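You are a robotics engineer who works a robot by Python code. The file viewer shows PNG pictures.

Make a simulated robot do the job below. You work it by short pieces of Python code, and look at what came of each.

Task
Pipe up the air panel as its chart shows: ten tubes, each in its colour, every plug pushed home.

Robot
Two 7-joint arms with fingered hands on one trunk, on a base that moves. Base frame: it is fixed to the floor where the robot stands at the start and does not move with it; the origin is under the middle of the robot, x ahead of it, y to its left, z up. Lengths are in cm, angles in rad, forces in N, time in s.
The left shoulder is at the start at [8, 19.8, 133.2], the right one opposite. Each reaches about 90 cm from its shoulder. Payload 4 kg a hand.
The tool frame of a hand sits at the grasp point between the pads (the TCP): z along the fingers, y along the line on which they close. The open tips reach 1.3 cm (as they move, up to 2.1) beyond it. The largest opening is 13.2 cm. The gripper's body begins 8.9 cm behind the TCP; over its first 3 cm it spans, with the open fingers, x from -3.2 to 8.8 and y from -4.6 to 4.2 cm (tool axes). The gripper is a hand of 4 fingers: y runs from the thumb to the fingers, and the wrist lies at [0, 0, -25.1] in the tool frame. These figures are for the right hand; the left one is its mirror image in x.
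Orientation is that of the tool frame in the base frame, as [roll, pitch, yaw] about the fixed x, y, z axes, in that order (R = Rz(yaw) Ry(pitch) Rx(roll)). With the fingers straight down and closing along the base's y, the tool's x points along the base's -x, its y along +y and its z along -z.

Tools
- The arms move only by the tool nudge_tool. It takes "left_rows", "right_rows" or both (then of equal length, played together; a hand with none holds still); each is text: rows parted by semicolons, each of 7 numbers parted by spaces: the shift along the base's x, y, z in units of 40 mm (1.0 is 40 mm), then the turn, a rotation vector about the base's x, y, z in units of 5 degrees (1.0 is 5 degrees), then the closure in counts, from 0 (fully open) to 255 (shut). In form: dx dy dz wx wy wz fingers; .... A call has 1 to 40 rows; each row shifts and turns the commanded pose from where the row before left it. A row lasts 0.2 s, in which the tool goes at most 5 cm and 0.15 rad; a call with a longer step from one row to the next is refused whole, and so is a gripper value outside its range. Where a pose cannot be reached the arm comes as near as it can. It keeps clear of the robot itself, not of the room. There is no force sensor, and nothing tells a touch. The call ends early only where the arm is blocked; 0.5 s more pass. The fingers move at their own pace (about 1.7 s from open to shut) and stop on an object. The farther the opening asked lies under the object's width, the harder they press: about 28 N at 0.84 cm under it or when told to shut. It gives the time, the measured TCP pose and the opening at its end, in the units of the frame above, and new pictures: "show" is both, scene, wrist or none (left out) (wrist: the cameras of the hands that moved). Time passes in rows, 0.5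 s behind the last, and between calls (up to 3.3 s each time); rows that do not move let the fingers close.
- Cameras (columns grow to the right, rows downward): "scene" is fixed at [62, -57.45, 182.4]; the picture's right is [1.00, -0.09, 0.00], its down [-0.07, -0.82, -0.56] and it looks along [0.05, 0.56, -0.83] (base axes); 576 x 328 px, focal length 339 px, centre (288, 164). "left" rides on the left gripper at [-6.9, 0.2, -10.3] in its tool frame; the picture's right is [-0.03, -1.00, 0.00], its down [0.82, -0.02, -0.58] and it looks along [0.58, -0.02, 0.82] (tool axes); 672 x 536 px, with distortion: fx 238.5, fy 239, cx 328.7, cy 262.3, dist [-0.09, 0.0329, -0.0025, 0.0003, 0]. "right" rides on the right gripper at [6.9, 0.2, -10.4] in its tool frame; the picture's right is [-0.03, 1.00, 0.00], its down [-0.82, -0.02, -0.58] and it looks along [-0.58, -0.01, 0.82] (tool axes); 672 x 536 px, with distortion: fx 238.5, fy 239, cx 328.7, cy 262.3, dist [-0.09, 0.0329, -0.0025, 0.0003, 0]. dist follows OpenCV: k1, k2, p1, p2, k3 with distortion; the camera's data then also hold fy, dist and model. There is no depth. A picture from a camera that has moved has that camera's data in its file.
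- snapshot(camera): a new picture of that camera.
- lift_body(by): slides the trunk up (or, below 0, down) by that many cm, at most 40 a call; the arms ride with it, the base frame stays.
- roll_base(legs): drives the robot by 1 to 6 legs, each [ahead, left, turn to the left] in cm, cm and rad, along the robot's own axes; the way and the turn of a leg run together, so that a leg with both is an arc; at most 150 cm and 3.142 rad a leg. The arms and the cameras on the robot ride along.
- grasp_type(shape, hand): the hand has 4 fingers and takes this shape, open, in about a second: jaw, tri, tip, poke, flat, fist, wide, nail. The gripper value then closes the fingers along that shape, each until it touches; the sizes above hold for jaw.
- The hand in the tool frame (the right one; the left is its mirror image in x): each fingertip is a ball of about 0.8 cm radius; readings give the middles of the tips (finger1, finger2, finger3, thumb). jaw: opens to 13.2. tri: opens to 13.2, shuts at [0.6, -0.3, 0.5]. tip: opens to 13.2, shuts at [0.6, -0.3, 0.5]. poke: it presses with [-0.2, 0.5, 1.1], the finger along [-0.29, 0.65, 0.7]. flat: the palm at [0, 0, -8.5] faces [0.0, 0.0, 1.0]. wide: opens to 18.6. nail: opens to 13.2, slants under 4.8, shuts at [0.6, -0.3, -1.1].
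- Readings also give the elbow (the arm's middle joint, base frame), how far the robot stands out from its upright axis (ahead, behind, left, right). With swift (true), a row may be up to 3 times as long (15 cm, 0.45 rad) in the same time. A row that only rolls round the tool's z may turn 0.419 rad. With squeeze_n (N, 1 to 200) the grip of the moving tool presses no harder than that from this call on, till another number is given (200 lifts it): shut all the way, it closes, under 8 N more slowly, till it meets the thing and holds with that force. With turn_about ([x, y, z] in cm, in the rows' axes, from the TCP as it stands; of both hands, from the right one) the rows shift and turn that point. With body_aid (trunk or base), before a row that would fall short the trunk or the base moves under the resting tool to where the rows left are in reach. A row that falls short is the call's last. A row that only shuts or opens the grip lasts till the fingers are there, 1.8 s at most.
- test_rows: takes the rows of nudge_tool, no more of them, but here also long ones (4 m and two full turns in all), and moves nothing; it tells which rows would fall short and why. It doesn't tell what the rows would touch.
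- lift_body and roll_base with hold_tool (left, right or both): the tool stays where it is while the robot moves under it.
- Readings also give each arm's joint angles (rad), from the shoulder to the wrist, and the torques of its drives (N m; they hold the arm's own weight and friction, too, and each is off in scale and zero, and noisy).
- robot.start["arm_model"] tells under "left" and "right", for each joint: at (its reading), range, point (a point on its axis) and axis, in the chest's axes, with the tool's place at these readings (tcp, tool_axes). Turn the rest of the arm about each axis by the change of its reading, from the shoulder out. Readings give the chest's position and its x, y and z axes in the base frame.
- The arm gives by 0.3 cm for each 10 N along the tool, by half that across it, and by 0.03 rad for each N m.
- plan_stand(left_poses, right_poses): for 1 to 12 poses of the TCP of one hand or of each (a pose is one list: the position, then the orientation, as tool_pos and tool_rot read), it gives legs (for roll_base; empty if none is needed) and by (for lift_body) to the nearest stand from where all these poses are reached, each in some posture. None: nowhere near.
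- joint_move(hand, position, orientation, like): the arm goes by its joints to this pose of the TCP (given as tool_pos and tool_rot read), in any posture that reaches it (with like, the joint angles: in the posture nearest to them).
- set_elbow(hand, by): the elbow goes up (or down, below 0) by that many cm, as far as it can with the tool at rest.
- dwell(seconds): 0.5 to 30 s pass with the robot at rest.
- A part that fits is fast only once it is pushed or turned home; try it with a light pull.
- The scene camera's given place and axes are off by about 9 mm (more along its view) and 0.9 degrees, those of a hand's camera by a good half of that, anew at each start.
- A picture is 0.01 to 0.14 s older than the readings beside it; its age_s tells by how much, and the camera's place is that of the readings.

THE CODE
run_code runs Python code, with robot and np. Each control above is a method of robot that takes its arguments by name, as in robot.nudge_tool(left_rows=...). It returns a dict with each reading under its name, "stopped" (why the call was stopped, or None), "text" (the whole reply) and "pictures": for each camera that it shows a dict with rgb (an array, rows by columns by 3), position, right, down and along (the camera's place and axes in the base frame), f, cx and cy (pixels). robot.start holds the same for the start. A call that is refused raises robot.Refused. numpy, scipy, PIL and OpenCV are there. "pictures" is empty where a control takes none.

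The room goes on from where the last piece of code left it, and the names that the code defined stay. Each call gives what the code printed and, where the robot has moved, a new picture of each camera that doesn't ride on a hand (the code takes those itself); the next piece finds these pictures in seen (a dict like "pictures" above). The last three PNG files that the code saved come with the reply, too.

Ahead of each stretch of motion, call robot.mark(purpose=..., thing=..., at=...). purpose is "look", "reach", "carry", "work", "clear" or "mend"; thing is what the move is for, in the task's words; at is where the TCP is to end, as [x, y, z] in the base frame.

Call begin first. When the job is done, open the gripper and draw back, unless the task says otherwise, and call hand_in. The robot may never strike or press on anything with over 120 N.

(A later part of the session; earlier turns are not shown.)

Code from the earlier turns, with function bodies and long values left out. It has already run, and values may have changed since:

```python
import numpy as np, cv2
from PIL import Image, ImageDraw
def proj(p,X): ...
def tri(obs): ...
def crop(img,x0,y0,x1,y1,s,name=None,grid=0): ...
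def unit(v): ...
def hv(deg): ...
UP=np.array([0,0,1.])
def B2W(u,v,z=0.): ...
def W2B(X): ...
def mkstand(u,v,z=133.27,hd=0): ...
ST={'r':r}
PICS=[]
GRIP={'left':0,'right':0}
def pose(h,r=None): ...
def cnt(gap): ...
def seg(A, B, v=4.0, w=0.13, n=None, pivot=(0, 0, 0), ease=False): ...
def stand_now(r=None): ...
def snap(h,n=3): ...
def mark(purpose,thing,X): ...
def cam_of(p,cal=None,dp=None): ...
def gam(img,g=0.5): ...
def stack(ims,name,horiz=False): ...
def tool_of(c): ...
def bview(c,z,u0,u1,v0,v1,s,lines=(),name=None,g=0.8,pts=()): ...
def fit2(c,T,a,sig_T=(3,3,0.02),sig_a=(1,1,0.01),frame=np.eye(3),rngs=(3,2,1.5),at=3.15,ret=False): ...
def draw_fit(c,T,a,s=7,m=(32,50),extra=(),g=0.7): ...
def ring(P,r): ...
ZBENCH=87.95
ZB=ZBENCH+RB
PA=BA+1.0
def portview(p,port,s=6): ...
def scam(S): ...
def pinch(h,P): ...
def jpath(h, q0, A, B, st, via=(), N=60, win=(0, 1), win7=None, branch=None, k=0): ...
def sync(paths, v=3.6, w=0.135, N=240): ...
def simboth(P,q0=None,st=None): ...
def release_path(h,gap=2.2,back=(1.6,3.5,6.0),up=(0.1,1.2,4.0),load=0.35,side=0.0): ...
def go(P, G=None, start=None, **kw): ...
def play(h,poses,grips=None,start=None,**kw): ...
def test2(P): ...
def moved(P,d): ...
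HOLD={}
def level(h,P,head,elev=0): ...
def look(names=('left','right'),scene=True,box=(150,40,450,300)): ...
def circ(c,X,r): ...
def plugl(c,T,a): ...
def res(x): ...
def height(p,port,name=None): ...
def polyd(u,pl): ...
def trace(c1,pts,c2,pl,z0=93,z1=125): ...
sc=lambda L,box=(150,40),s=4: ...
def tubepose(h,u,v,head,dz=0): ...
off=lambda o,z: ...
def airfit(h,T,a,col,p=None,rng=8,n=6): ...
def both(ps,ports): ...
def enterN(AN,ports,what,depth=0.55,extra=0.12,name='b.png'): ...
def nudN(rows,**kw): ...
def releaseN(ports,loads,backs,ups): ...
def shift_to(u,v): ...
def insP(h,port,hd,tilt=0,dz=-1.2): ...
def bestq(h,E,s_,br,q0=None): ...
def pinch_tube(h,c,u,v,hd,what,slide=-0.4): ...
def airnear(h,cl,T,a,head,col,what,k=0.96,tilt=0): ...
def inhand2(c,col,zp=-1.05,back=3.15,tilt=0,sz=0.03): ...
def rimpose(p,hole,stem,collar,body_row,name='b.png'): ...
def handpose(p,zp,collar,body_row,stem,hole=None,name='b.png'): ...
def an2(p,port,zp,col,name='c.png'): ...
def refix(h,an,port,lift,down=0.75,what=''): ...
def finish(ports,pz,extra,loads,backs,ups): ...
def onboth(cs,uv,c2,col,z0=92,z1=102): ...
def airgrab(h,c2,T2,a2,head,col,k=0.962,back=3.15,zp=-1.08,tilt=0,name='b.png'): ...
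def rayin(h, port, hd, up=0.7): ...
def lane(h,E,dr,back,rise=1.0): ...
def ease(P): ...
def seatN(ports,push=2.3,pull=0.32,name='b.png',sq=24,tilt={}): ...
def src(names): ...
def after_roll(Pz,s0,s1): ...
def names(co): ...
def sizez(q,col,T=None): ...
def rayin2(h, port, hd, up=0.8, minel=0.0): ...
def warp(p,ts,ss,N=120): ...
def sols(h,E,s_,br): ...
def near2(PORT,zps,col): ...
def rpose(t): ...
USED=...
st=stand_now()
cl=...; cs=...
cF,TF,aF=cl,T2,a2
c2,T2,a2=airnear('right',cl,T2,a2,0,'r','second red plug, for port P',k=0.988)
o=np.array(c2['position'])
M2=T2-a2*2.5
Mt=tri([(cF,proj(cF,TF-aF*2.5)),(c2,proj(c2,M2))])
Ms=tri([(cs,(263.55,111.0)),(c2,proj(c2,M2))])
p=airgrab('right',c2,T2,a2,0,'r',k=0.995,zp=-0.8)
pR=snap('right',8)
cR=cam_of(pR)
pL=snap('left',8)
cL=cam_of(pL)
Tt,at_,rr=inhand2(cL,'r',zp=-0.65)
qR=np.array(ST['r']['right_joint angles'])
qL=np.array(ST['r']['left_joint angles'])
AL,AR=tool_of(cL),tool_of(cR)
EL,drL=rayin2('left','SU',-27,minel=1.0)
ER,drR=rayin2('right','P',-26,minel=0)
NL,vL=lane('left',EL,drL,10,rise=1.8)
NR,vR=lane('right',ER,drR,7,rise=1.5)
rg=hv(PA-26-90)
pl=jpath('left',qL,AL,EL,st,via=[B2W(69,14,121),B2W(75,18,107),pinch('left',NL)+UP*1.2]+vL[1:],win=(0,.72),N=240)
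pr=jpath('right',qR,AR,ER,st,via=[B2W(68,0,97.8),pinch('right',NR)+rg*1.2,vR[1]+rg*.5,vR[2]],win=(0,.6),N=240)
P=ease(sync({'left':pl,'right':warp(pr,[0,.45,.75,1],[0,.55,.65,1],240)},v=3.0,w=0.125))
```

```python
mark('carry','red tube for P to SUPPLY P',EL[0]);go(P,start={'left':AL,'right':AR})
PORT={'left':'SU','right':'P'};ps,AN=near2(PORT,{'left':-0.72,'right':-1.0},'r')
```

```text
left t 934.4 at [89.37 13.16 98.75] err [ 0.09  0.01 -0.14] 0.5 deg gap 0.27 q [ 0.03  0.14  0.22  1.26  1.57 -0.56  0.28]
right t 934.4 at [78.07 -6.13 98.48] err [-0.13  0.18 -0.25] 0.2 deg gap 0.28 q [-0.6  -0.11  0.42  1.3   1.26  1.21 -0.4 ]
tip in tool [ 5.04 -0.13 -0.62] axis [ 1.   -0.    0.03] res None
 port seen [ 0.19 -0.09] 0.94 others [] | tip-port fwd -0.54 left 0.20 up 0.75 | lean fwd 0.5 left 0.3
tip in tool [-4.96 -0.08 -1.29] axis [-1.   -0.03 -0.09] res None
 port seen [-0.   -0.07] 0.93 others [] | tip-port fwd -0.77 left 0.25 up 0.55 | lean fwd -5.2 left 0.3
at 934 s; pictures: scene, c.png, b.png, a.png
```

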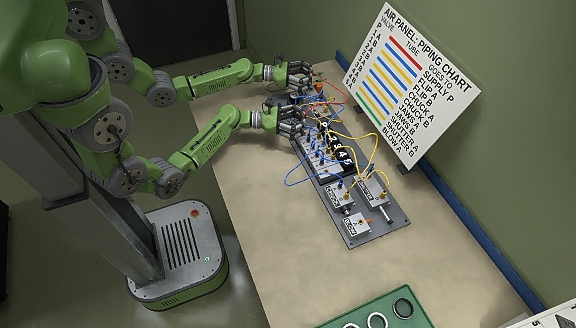

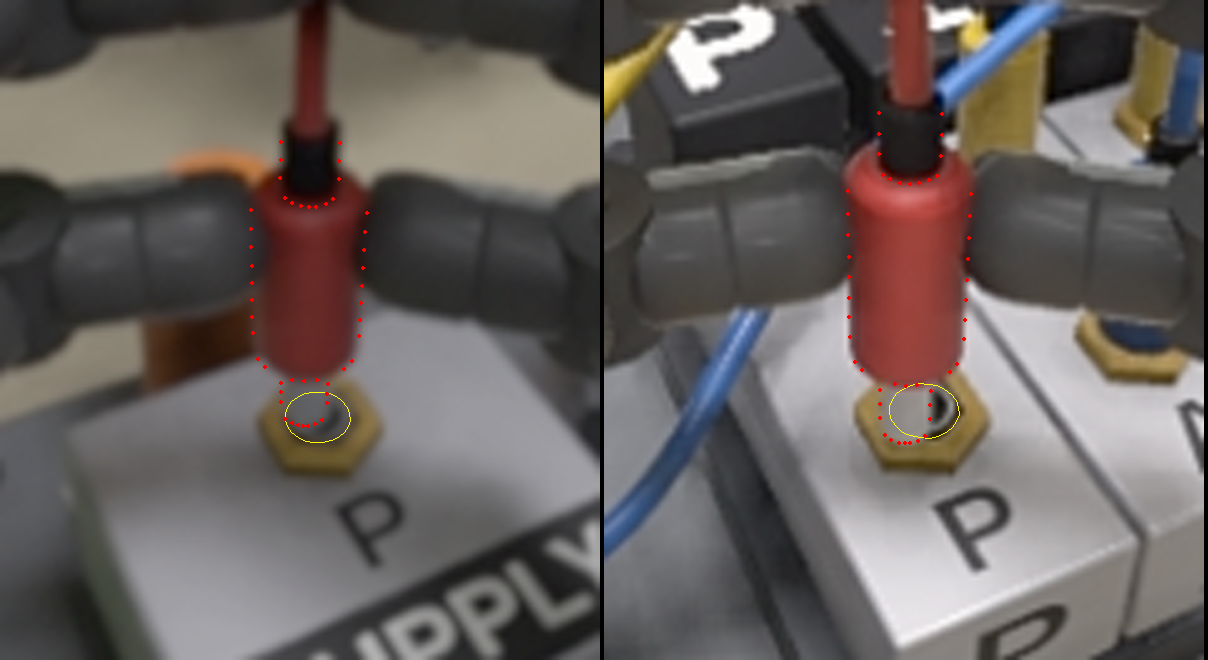

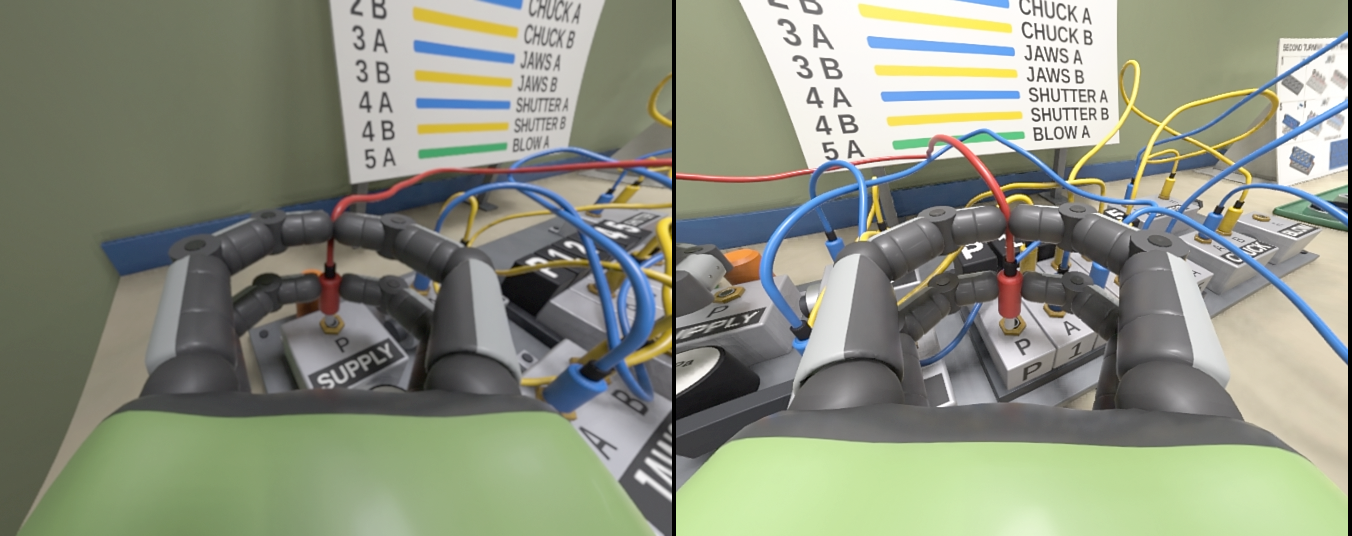

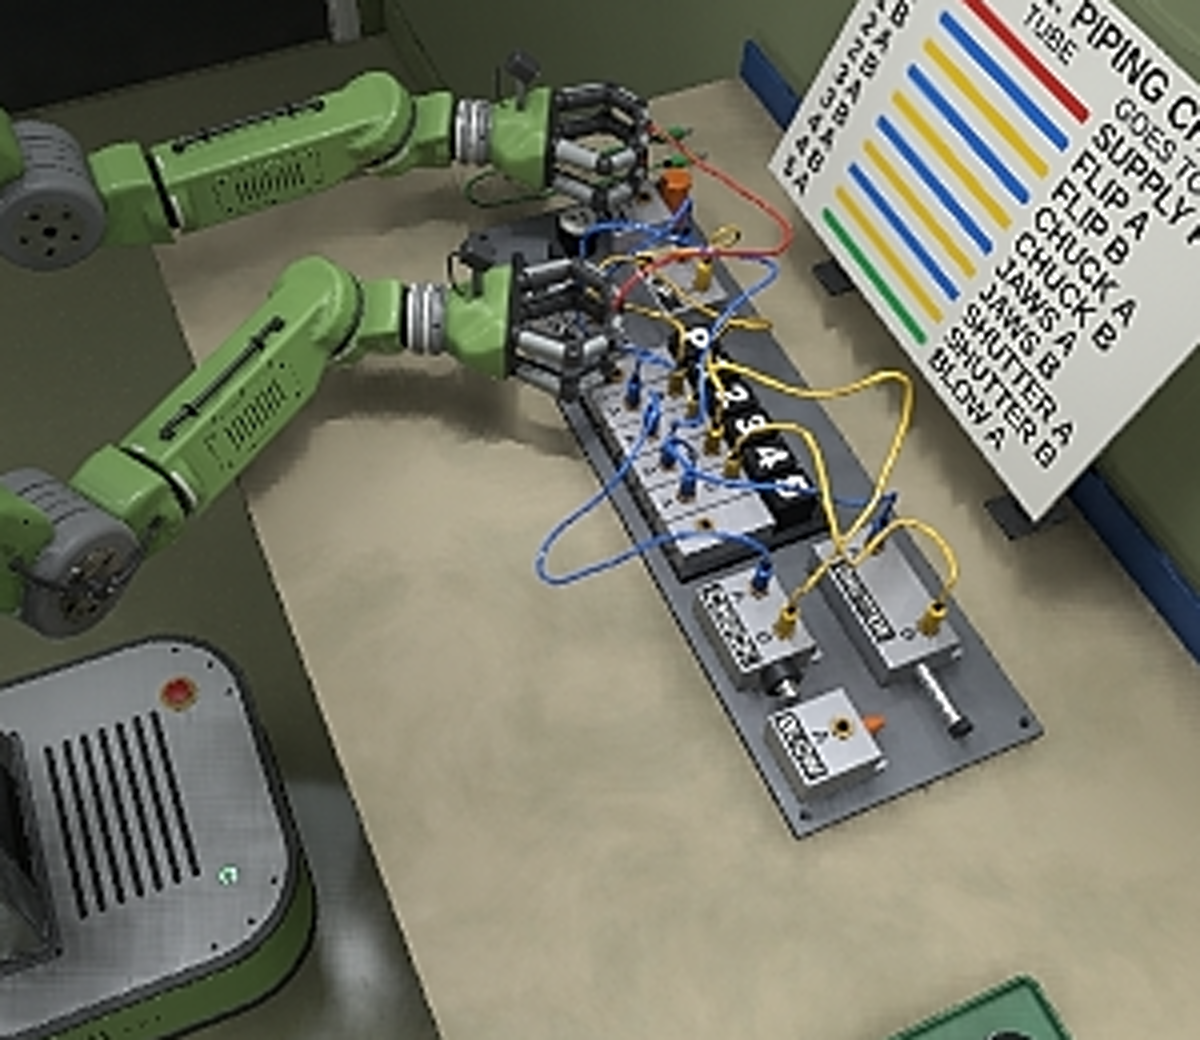

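```python
p=snap('left',12);c_=cam_of(p);X,R=tool_of(c_);_,Tt,at_,Y=AN['left']
im1=crop(gam(p['rgb'],.55),305,258,353,336,10,grid=5)
T_,a_,rr=fit2(c_,X+R@(Tt+np.array([0,0,-.05])),R@unit(at_+np.array([0,0,-.04])),sig_T=(.5,.5,0.02),sig_a=(1,.2,0.06),frame=R,rngs=(3,2,1.5),at=3.2)
print(R.T@(T_-X),R.T@a_,rr,proj(c_,X+R@Tt),proj(c_,Y))
stack([im1,draw_fit(c_,T_,a_,s=10,m=(24,39),extra=[ring(Y,.45)])],'b.png',True)
```

```text
[ 5.1  -0.13 -0.57] [ 1.   -0.01  0.02] [-0.18  0.07 -0.01 -0.14  0.17 -0.06] [328.32 320.95] [331.11 321.99]
at 934 s; pictures: b.png
```

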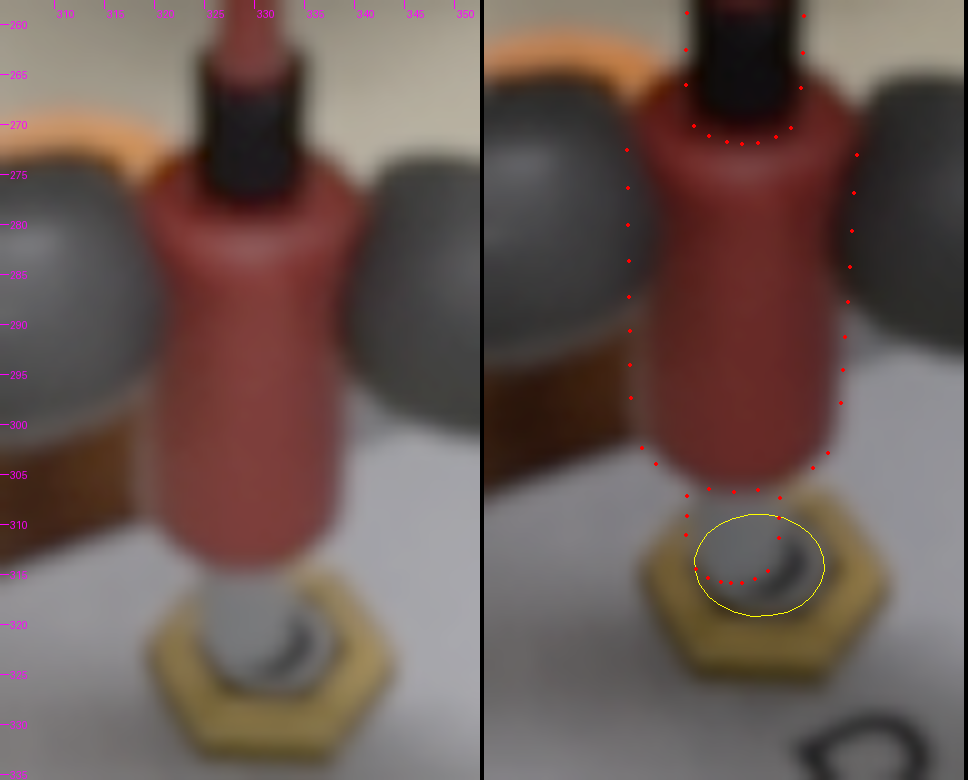

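```python
pe=enterN(AN,PORT,'red plugs into P and SUPPLY P',extra=0.1,depth=0.6)
pp={h:snap(h,10) for h in PORT}
stack([crop(gam(pp['left']['rgb'],.5),306,298,351,343,13,grid=5),crop(gam(pp['right']['rgb'],.8),311,298,356,343,13,grid=5)],'c.png',True)
```

```text
left t 935.7 at [89.68 12.77 97.71] err [-0.23  0.06  0.33] 0.2 deg gap 0.27 q [ 0.02  0.17  0.18  1.24  1.64 -0.54  0.19]
right t 935.7 at [78.67 -6.64 97.46] err [-0.19  0.13  0.14] 0.2 deg gap 0.27 q [-0.58 -0.09  0.4   1.27  1.25  1.18 -0.35]
left force [ 1.81 -1.03 -3.53]  tip-port [-0.23  0.19 -0.4 ]
right force [ 2.08 -0.59 -3.3 ]  tip-port [-0.16 -0.05 -0.43]
at 936 s; pictures: scene, b.png, c.png
```

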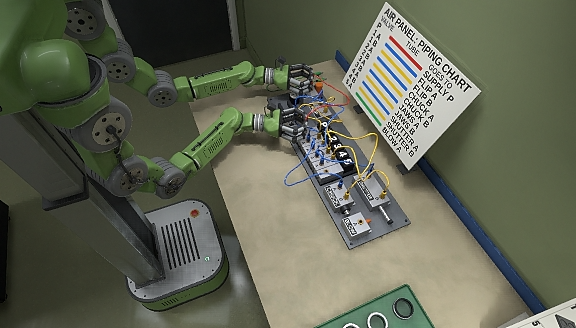

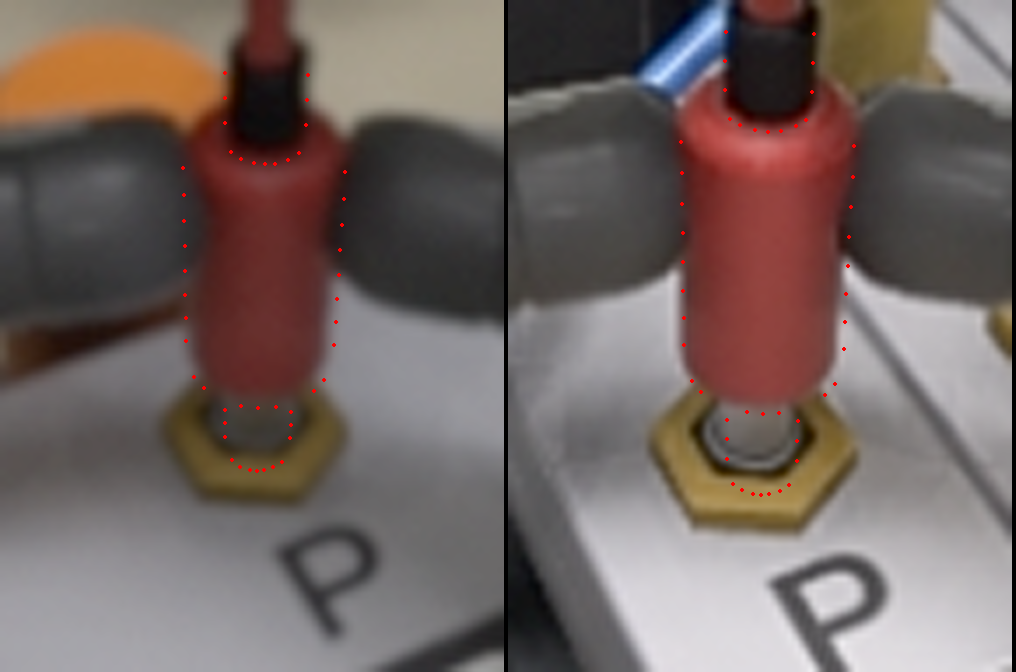

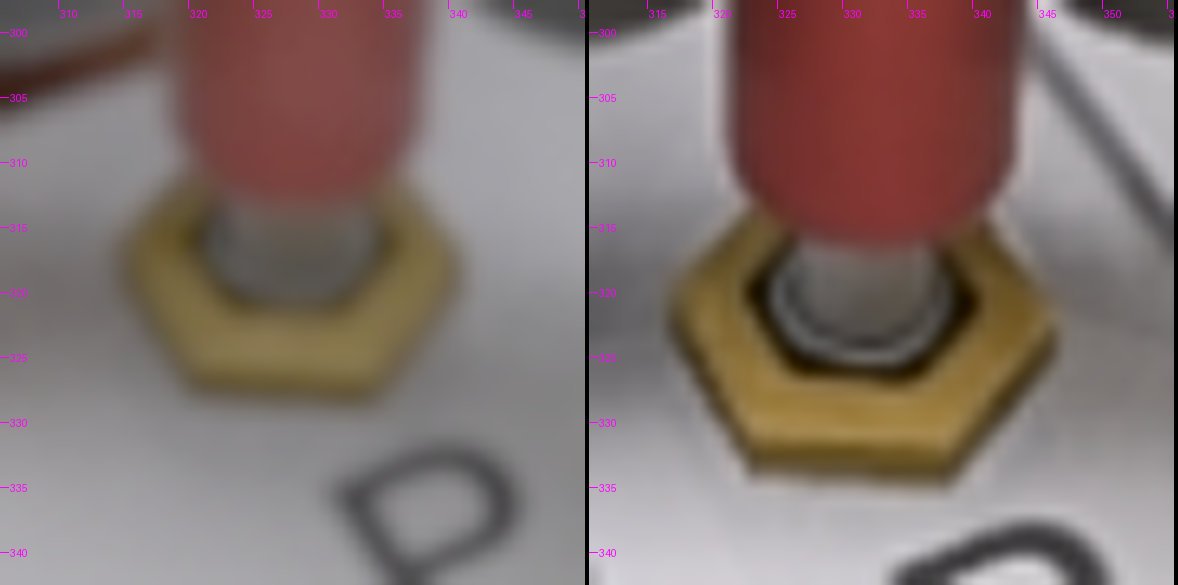

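```python
pz=seatN(PORT,push=2.25,pull=0.34)
```

```text
left push force [ -2.43  -0.28 -17.95] went 0.83 give 1.42
right push force [ -0.47   1.44 -17.82] went 1.03 give 1.22
left pull force [-1.42  0.55  6.33] rose 0.23
right pull force [-0.46 -0.52  4.62] rose 0.14
at 939 s; pictures: scene, b.png
```

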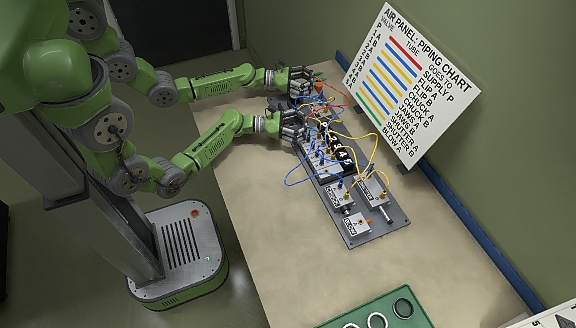

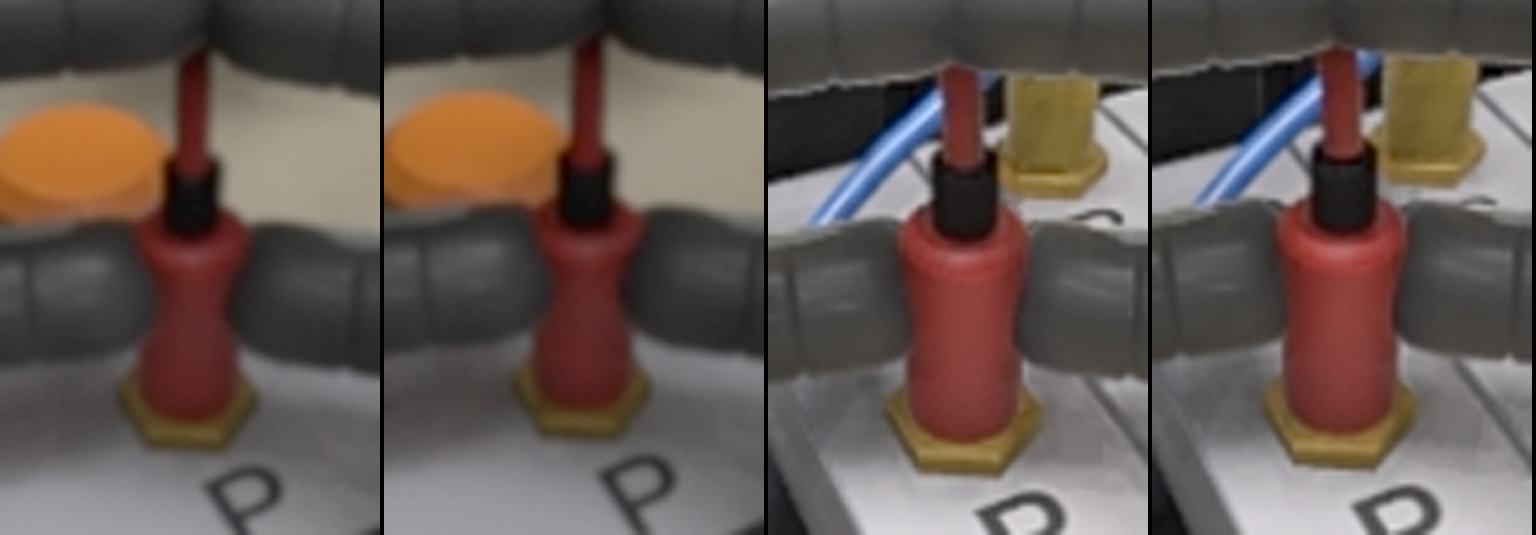

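```python
P={};S_={};G_={}
S_['left'],P['left'],G_['left']=release_path('left',back=(1.6,4,7.5),up=(0.1,1.0,2.8),load=.25,side=0.8)
S_['right'],P['right'],G_['right']=release_path('right',gap=1.95,back=(1.6,4,7.5),up=(0.1,0.9,2.6),load=.25,side=-.8)
USED|={'SU','P'};mark('clear','red tube in P and SUPPLY P',P['left'][-1][0]);go(P,G_,start=S_,squeeze_n=5);ps=look()
cL=cam_of(ps['left']);cs=scam(ps['scene'])
stack([portview(ps[h],PORT[h],5) for h in PORT]+[bview(cL,ZB-.3,70,102,14,32,17,g=.7)],'c.png',True)
```

```text
left t 941.7 at [83.   16.84 99.82] err [-0.48  0.09  0.21] 0.3 deg gap 2.35 q [ 0.14 -0.09  0.3   1.48  1.54 -0.7   0.41]
right t 941.7 at [71.2  -4.48 98.97] err [-0.54 -0.16 -0.04] 0.3 deg gap 2.02 q [-0.76 -0.27  0.47  1.44  1.19  1.41 -0.5 ]
at 942 s; pictures: scene, b.png, a.png, c.png
```

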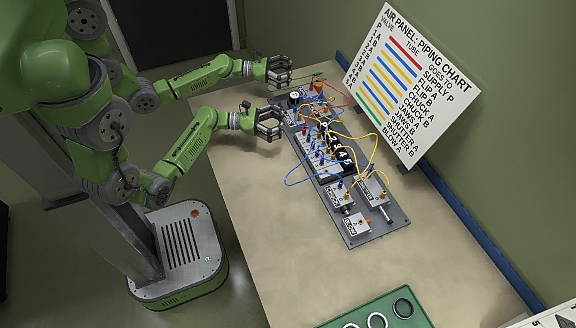

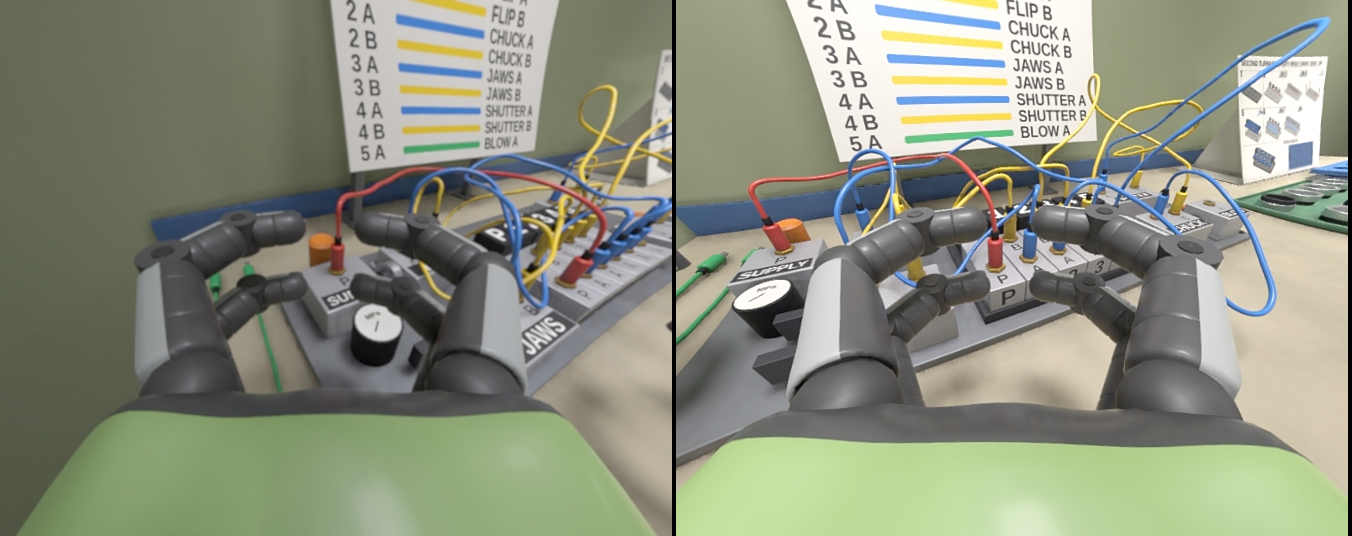

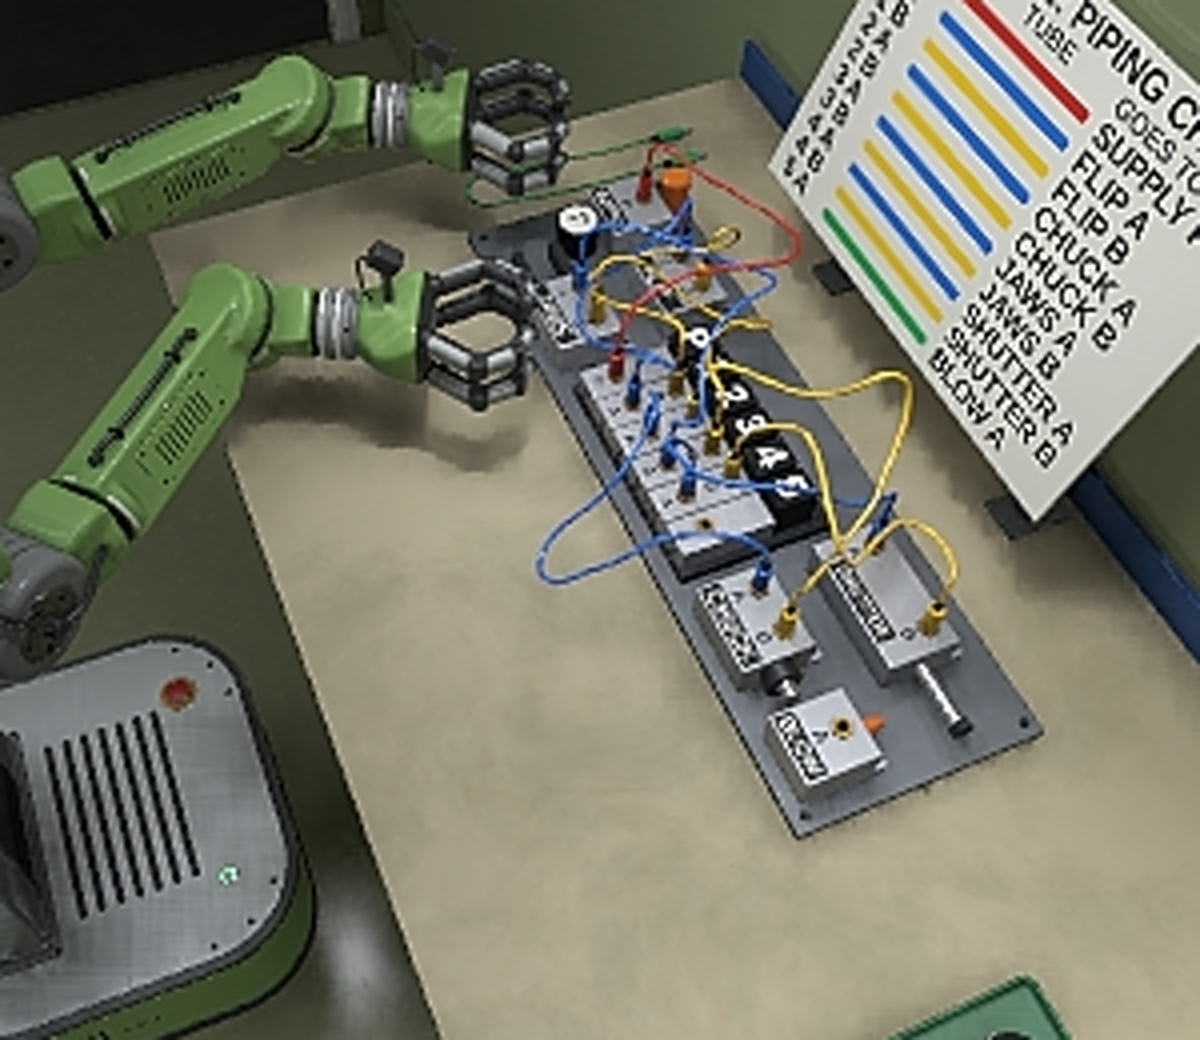

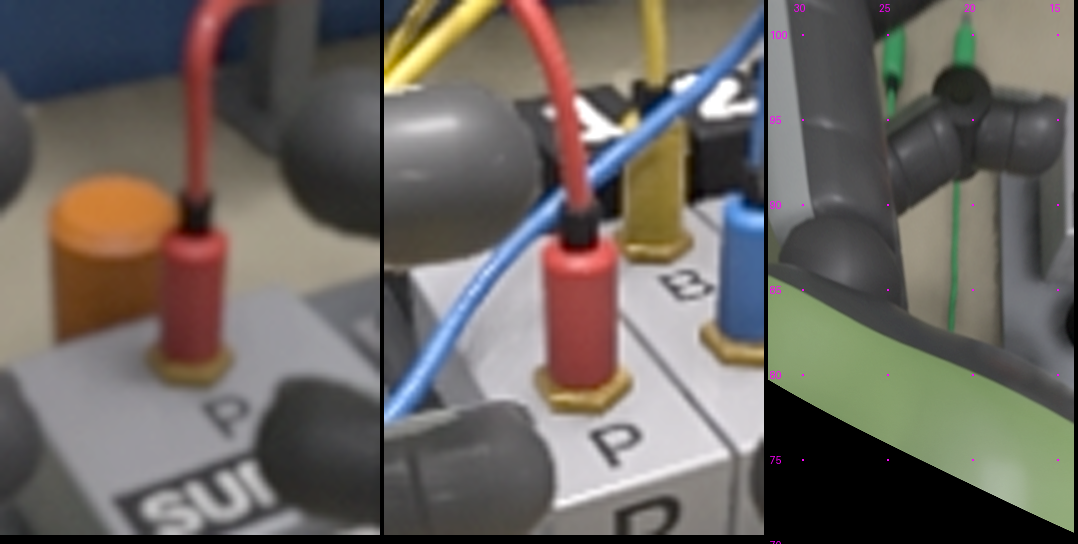

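```python
qg=[x for x in PICS if x.get('hand')=='left' and abs(x['t']-760.2)<1][-1];cg=cam_of(qg)
stack([bview(cg,ZB-.45,70,104,14,32,17,g=.7),bview(cs,ZB-.45,70,104,14,32,17,g=.8)],'c.png',True)
st=stand_now();qR=np.array(ST['r']['right_joint angles']);qL=np.array(ST['r']['left_joint angles']);AL,AR=pose('left'),pose('right')
def tp(u,v,hd,el,dz=0): return level('left',B2W(u,v,ZBENCH+0.8+dz),hd,el)
WR=level('right',B2W(69.5,-10.5,100),-13,4)
for el in (72,80):
    Hg=tp(78.5,25.5,-2,el,4);Gg=tp(78.5,25.5,-2,el);print('==== el',el)
    pl=jpath('left',qL,AL,Hg,st,via=[B2W(79.5,22,97)]);pr=jpath('right',qR,AR,WR,st)
    P=ease(sync({'left':pl,'right':pr}));q1=simboth(P);q2=simboth({'left':seg(Hg,Gg,v=1)},q1)
    Eg=tp(53.5,13,-15,86,1.0)
    pl=jpath('left',q2['left'],moved(Gg,UP),Eg,st,via=[B2W(67,24.8,90),B2W(58,20.5,90)]);Pq=sync({'left':pl},v=2.4);Pq['right']=[WR]*len(Pq['left']);q3=simboth(Pq,q2,st)
s2=mkstand(16.5,-48)
print('A5',[bestq('right',insP('right','A5',hd),s2,1) for hd in (20,24)],'BL',[bestq('left',insP('left','BL',hd),s2,-1) for hd in (-28,-35)])
```

```text
==== el 72
 left 12 err 0.01 end [ 0.05  0.18  0.72  1.03  0.68 -1.99  2.14] margin [1.61 1.03 0.84 0.99 1.44 0.87 0.85] minJ6 0.90 step 0.25
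    over bench, panel [3.8 4. ]
 right 12 err 0.01 end [-0.48 -0.6   0.57  1.76  1.63  0.87 -0.55] margin [1.14 0.55 0.95 0.8  1.23 1.53 2.45] minJ6 0.87 step 0.08
    over bench, panel [ 6.3 99. ]
  arms gap min 12.6 at 0, end 18.9; plugs apart max 37.8
 left 4 err 0.01 end [ 0.05  0.19  0.64  1.02  0.62 -1.85  2.07] margin [1.82 1.34 0.96 0.98 2.2  0.91 0.88] minJ6 1.85 step 0.03
    over bench, panel [-0.2 99. ]
  arms gap min 18.7 at 3, end 18.7
 left 13 err 0.00 end [-0.34 -0.62  1.1   1.47  0.92 -2.41  2.56] margin [1.53 0.53 0.55 1.05 1.95 0.45 0.44] minJ6 1.94 step 0.11
    over bench, panel [ 0.8 99. ]
 right 13 err 0.00 end [-0.48 -0.6   0.57  1.76  1.63  0.87 -0.55] margin [1.39 0.55 1.03 0.8  1.23 1.99 2.45] minJ6 0.87 step 0.00
    over bench, panel [ 9.3 99. ]
  arms gap min 9.9 at 12, end 9.9; plugs apart max 38.2
==== el 80
 left 13 err 0.01 end [ 0.05  0.32  0.69  0.87  0.74 -2.11  2.22] margin [1.6  1.04 0.83 0.84 1.42 0.74 0.78] minJ6 0.90 step 0.25
    over bench, panel [3.8 4. ]
 right 13 err 0.02 end [-0.48 -0.6   0.57  1.76  1.63  0.87 -0.55] margin [1.14 0.55 0.94 0.8  1.23 1.53 2.45] minJ6 0.87 step 0.08
    over bench, panel [ 6.2 99. ]
  arms gap min 12.5 at 0, end 19.2; plugs apart max 37.8
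 left 4 err 0.01 end [ 0.05  0.33  0.59  0.87  0.67 -1.98  2.14] margin [1.82 1.48 1.   0.83 2.14 0.78 0.8 ] minJ6 1.98 step 0.03
    over bench, panel [-0.2 99. ]
  arms gap min 18.9 at 3, end 18.9
 left 13 err 0.00 end [-0.34 -0.62  1.1   1.48  0.92 -2.42  2.57] margin [1.53 0.53 0.56 0.94 1.94 0.44 0.44] minJ6 2.06 step 0.13
    over bench, panel [ 0.8 99. ]
 right 13 err 0.00 end [-0.48 -0.6   0.57  1.76  1.63  0.87 -0.55] margin [1.39 0.55 1.03 0.8  1.23 1.99 2.45] minJ6 0.87 step 0.00
    over bench, panel [ 9.3 99. ]
  arms gap min 9.9 at 12, end 9.9; plugs apart max 38.2
A5 [[-0.86, 0.32, 0.3, 0.77, 1.09, 0.6, 0.22], [-0.83, 0.35, 0.15, 0.93, 1.12, 0.48, 0.23]] BL [[-0.1, -0.23, 0.45, 1.31, 1.77, -0.43, 0.01], [-0.03, -0.23, 0.55, 1.19, 1.83, -0.66, 0.06]]
at 942 s; pictures: c.png
```

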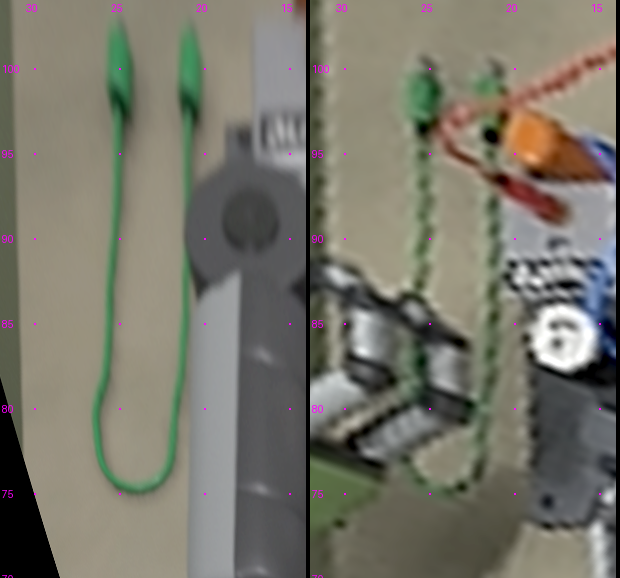

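```python
Hg=tp(78.6,26.2,-3,83,3.5);Gg=tp(78.6,26.2,-3,83)
pl=jpath('left',qL,AL,Hg,st,via=[B2W(79.3,22.5,96.5)]);pr=jpath('right',qR,AR,WR,st)
P=ease(sync({'left':pl,'right':pr}));q1=simboth(P);q2=simboth({'left':seg(Hg,Gg,v=1)},q1)
if test2(P):
    mark('reach','green tube for 5A to BLOW A',Gg[0]);go(P,{'left':cnt(1.2)})
    p=snap('left',4);c=cam_of(p);stack([Image.fromarray(gam(p['rgb'],.7).astype(np.uint8)),bview(c,ZB-.45,72,88,18,32,33,g=.7)],'b.png',True)
```

```text
left 13 err 0.01 end [ 0.06  0.39  0.65  0.81  0.75 -2.13  2.2 ] margin [1.6  1.04 0.84 0.77 1.42 0.72 0.8 ] minJ6 0.91 step 0.25
    over bench, panel [3.3 4. ]
 right 13 err 0.02 end [-0.48 -0.6   0.57  1.76  1.63  0.87 -0.55] margin [1.14 0.55 0.94 0.8  1.23 1.53 2.45] minJ6 0.87 step 0.08
    over bench, panel [ 6.2 99. ]
  arms gap min 12.6 at 0, end 19.7; plugs apart max 38.6
 left 4 err 0.01 end [ 0.06  0.4   0.56  0.8   0.68 -2.01  2.13] margin [1.81 1.54 1.02 0.77 2.13 0.76 0.82] minJ6 2.01 step 0.03
    over bench, panel [-0.2 99. ]
  arms gap min 19.4 at 3, end 19.4
['every row is in reach']
left t 945.3 at [80.68 25.85 91.2 ] err [ 0.18 -0.25 -0.28] 0.3 deg gap 1.19 q [ 0.06  0.4   0.63  0.82  0.75 -2.13  2.19]
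right t 945.3 at [ 71.18 -10.65 101.92] err [0.59 0.1  0.19] 0.4 deg gap 2.01 q [-0.48 -0.6   0.6   1.74  1.63  0.88 -0.56]
at 945 s; pictures: scene, b.png
```

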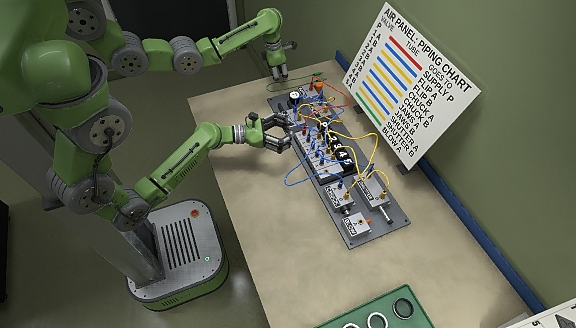

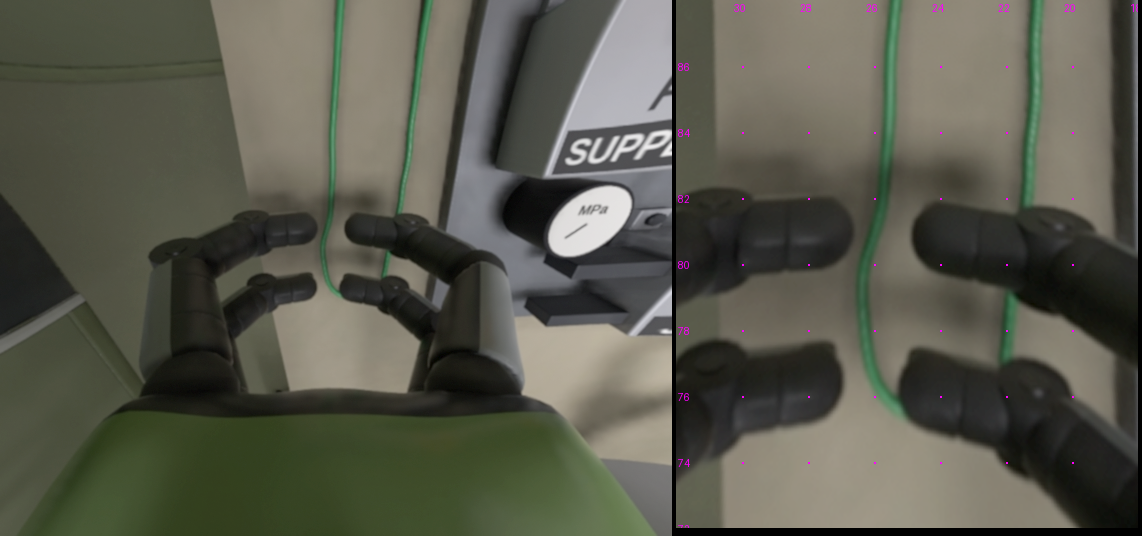

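```python
A=tool_of(c);Gg=tp(78.6,26.3,-8,84);off=lambda z:moved(Gg,UP*z)
ps_=seg(A,off(1.2),v=1.6)+[off(.5),off(0),off(-.25),off(-.25)];n=len(ps_);ps_+=[ps_[-1]]*3
play('left',ps_,[GRIP['left']]*n+[255]*3,start=A,squeeze_n=5);print(ST['r']['left_fingertips']);pg=snap('left',1)
mark('carry','green tube for 5A to BLOW A',tp(53.5,13,-15,86,1.0)[0])
play('left',[moved(off(.4),B2W(-.2,0)),moved(off(1.2),B2W(-1,0)),moved(off(1.5),B2W(-2.5,0))],start=off(-.25));p=snap('left',2);c=cam_of(p)
stack([crop(gam(q['rgb'],.6),200,100,470,400,2) for q in (pg,p)],'b.png',True)
```

```text
left t 947.9 at [80.53 26.1  87.88] err [0.05 0.07 0.19] 0.3 deg gap 0.0 q [ 0.06  0.42  0.55  0.78  0.69 -2.02  2.05]
[[-1.85, 0.55, -1.07], [1.87, 0.67, -1.01], [1.8, -0.7, -1.12], [-1.96, -0.56, -1.12]]
left t 949.0 at [78.15 25.94 90.  ] err [ 0.18 -0.1   0.56] 0.3 deg gap 0.0 q [ 0.06  0.29  0.68  0.87  0.76 -2.14  2.12]
at 949 s; pictures: scene, b.png
```

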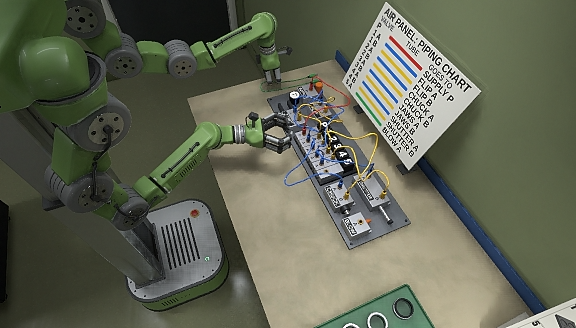

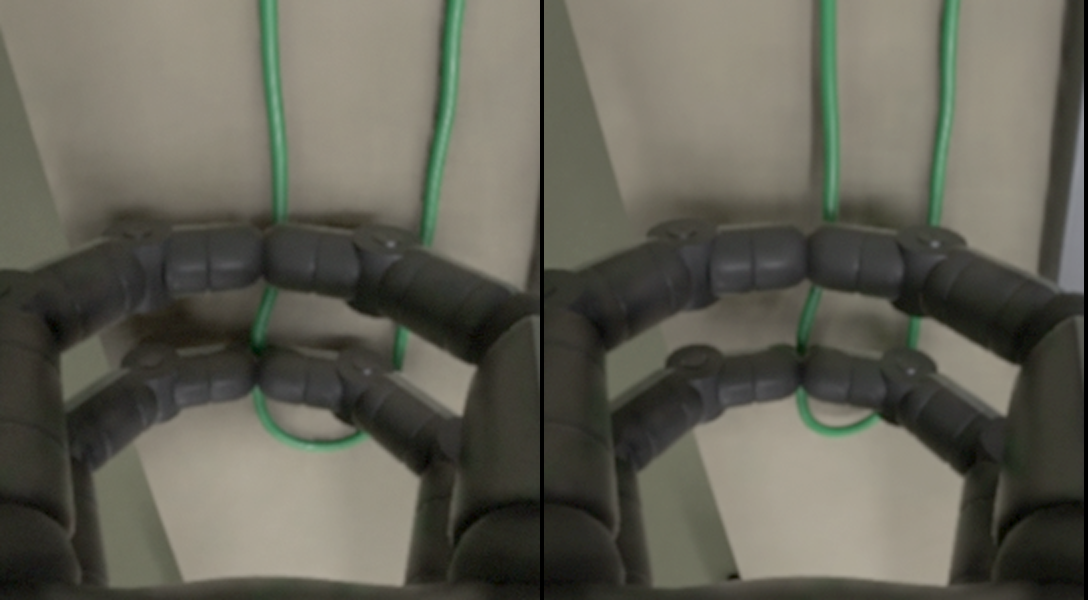

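```python
qL=np.array(ST['r']['left_joint angles']);A=tool_of(c);Eg=tp(52.5,15,5,87,0.5)
pl=jpath('left',qL,A,Eg,st,via=[B2W(66,25.5,90.2),B2W(57.5,21.5,90)]);P=ease(sync({'left':pl},v=2.4));simboth(P)
if test2(P):
    go(P,start={'left':A});ps=look(['left']);c=cam_of(ps['left']);cs=scam(ps['scene']);bview(cs,ZB-.2,44,86,4,32,20,g=.8,name='c.png')
```

```text
left 13 err 0.01 end [-0.28 -0.7   1.14  1.47  0.87 -2.37  2.81] margin [1.59 0.46 0.52 0.92 1.99 0.49 0.19] minJ6 2.17 step 0.12
    over bench, panel [ 0.3 99. ]
  arms gap min 11.3 at 12, end 11.3
['every row is in reach']
left t 952.5 at [54.15 15.41 88.35] err [-0.2   0.25  0.  ] 0.2 deg gap 0.0 q [-0.26 -0.72  1.17  1.47  0.87 -2.37  2.81]
at 953 s; pictures: scene, b.png, a.png, c.png
```

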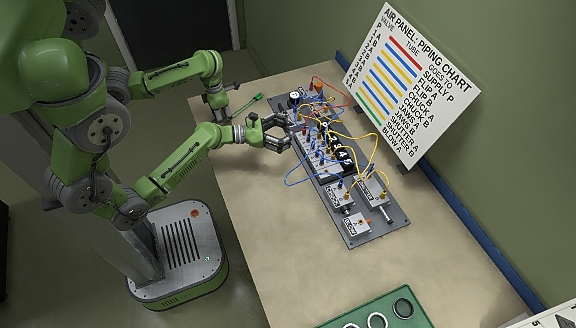

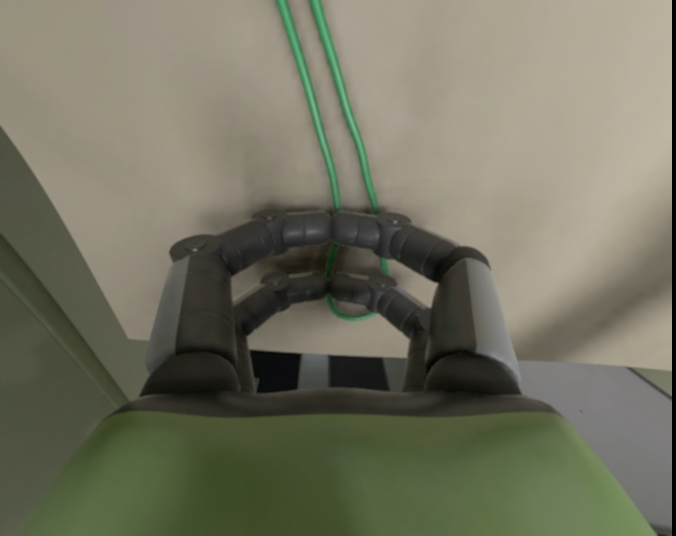

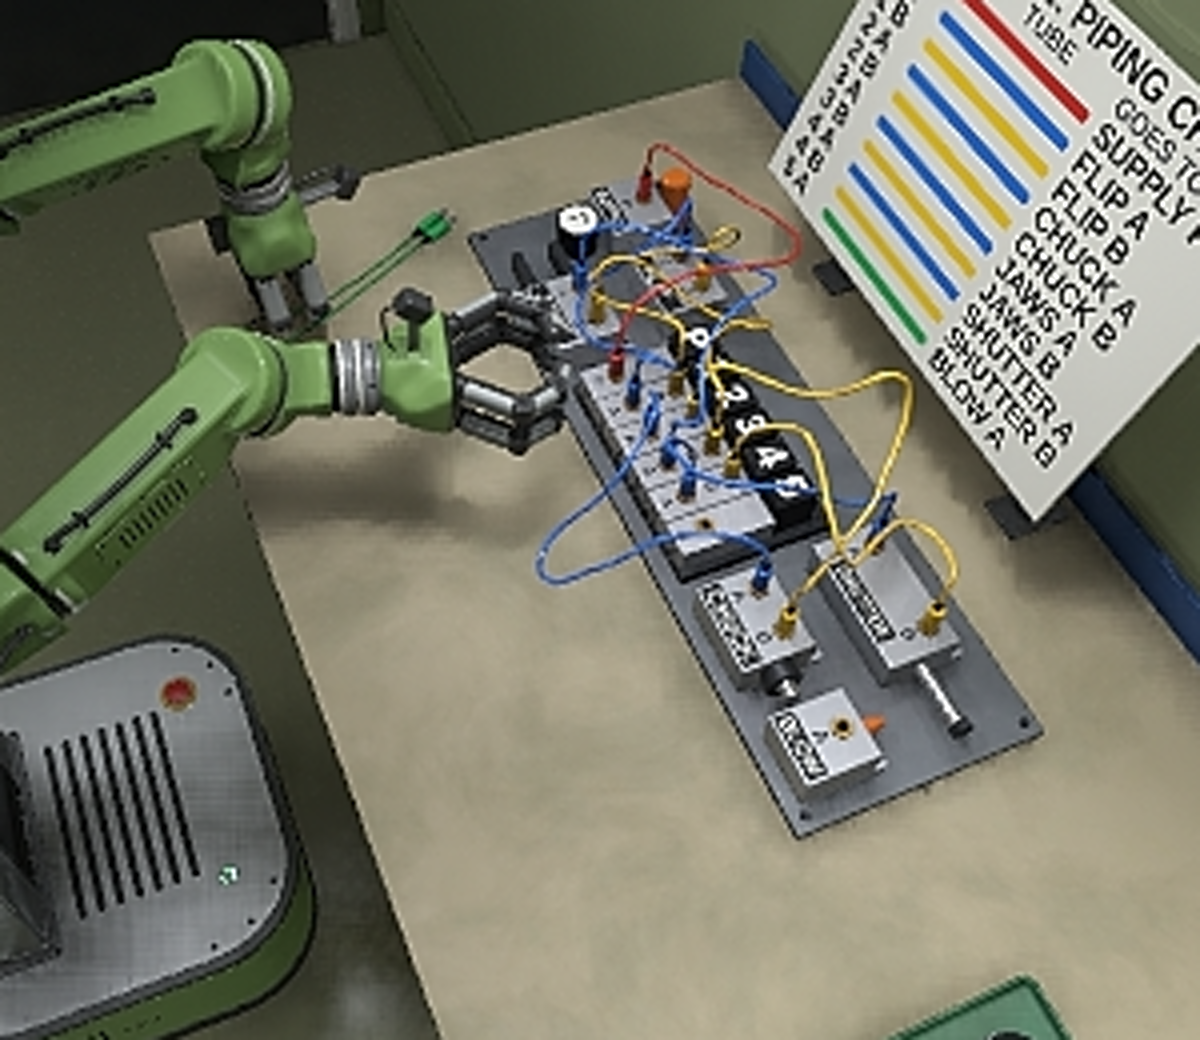

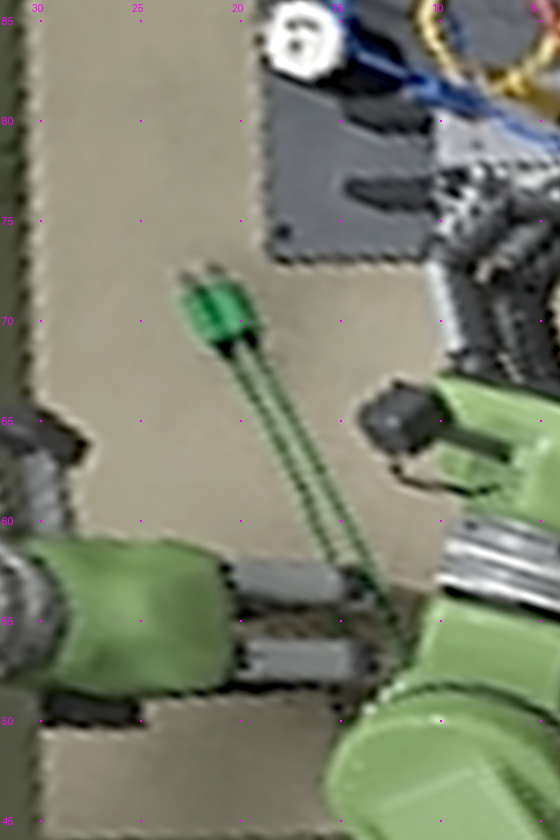

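```python
qL=np.array(ST['r']['left_joint angles']);A=tool_of(c);p0=W2B(pinch('left',A));print(p0)
B0=tp(p0[0],p0[1]-.1,5,90,0.05);B1=tp(61.3,21.6,27,90,0.05)
pl=jpath('left',qL,B0,B1,st,via=[B2W(55.5,16.2,ZBENCH+.85),B2W(58.8,18.9,ZBENCH+.85)]);P=ease(sync({'left':pl},v=1.5,w=0.1));P['left']=[A,B0,B0]+P['left'];simboth(P)
if test2(P):
    mark('work','green tube: part its two plugs',B1[0]);go(P,{'left':cnt(1.0)},start={'left':A});ps=look(['left']);c=cam_of(ps['left']);cs=scam(ps['scene']);bview(cs,ZB-.2,44,86,4,32,20,g=.8,name='c.png')
```

```text
[52.2  15.14 89.28]
 left 12 err 0.02 end [-0.02 -0.36  1.12  1.09  0.89 -2.37  2.94] margin [1.6  0.44 0.48 1.06 1.95 0.45 0.05] minJ6 2.37 step 0.07
    over bench, panel [-0.2 99. ]
  arms gap min 11.5 at 0, end 17.6
['every row is in reach']
left t 955.9 at [63.18 22.39 87.89] err [ 0.27 -0.03  0.09] 0.4 deg gap 1.03 q [-0.01 -0.39  1.18  1.04  0.84 -2.3   2.9 ]
at 956 s; pictures: scene, b.png, a.png, c.png
```

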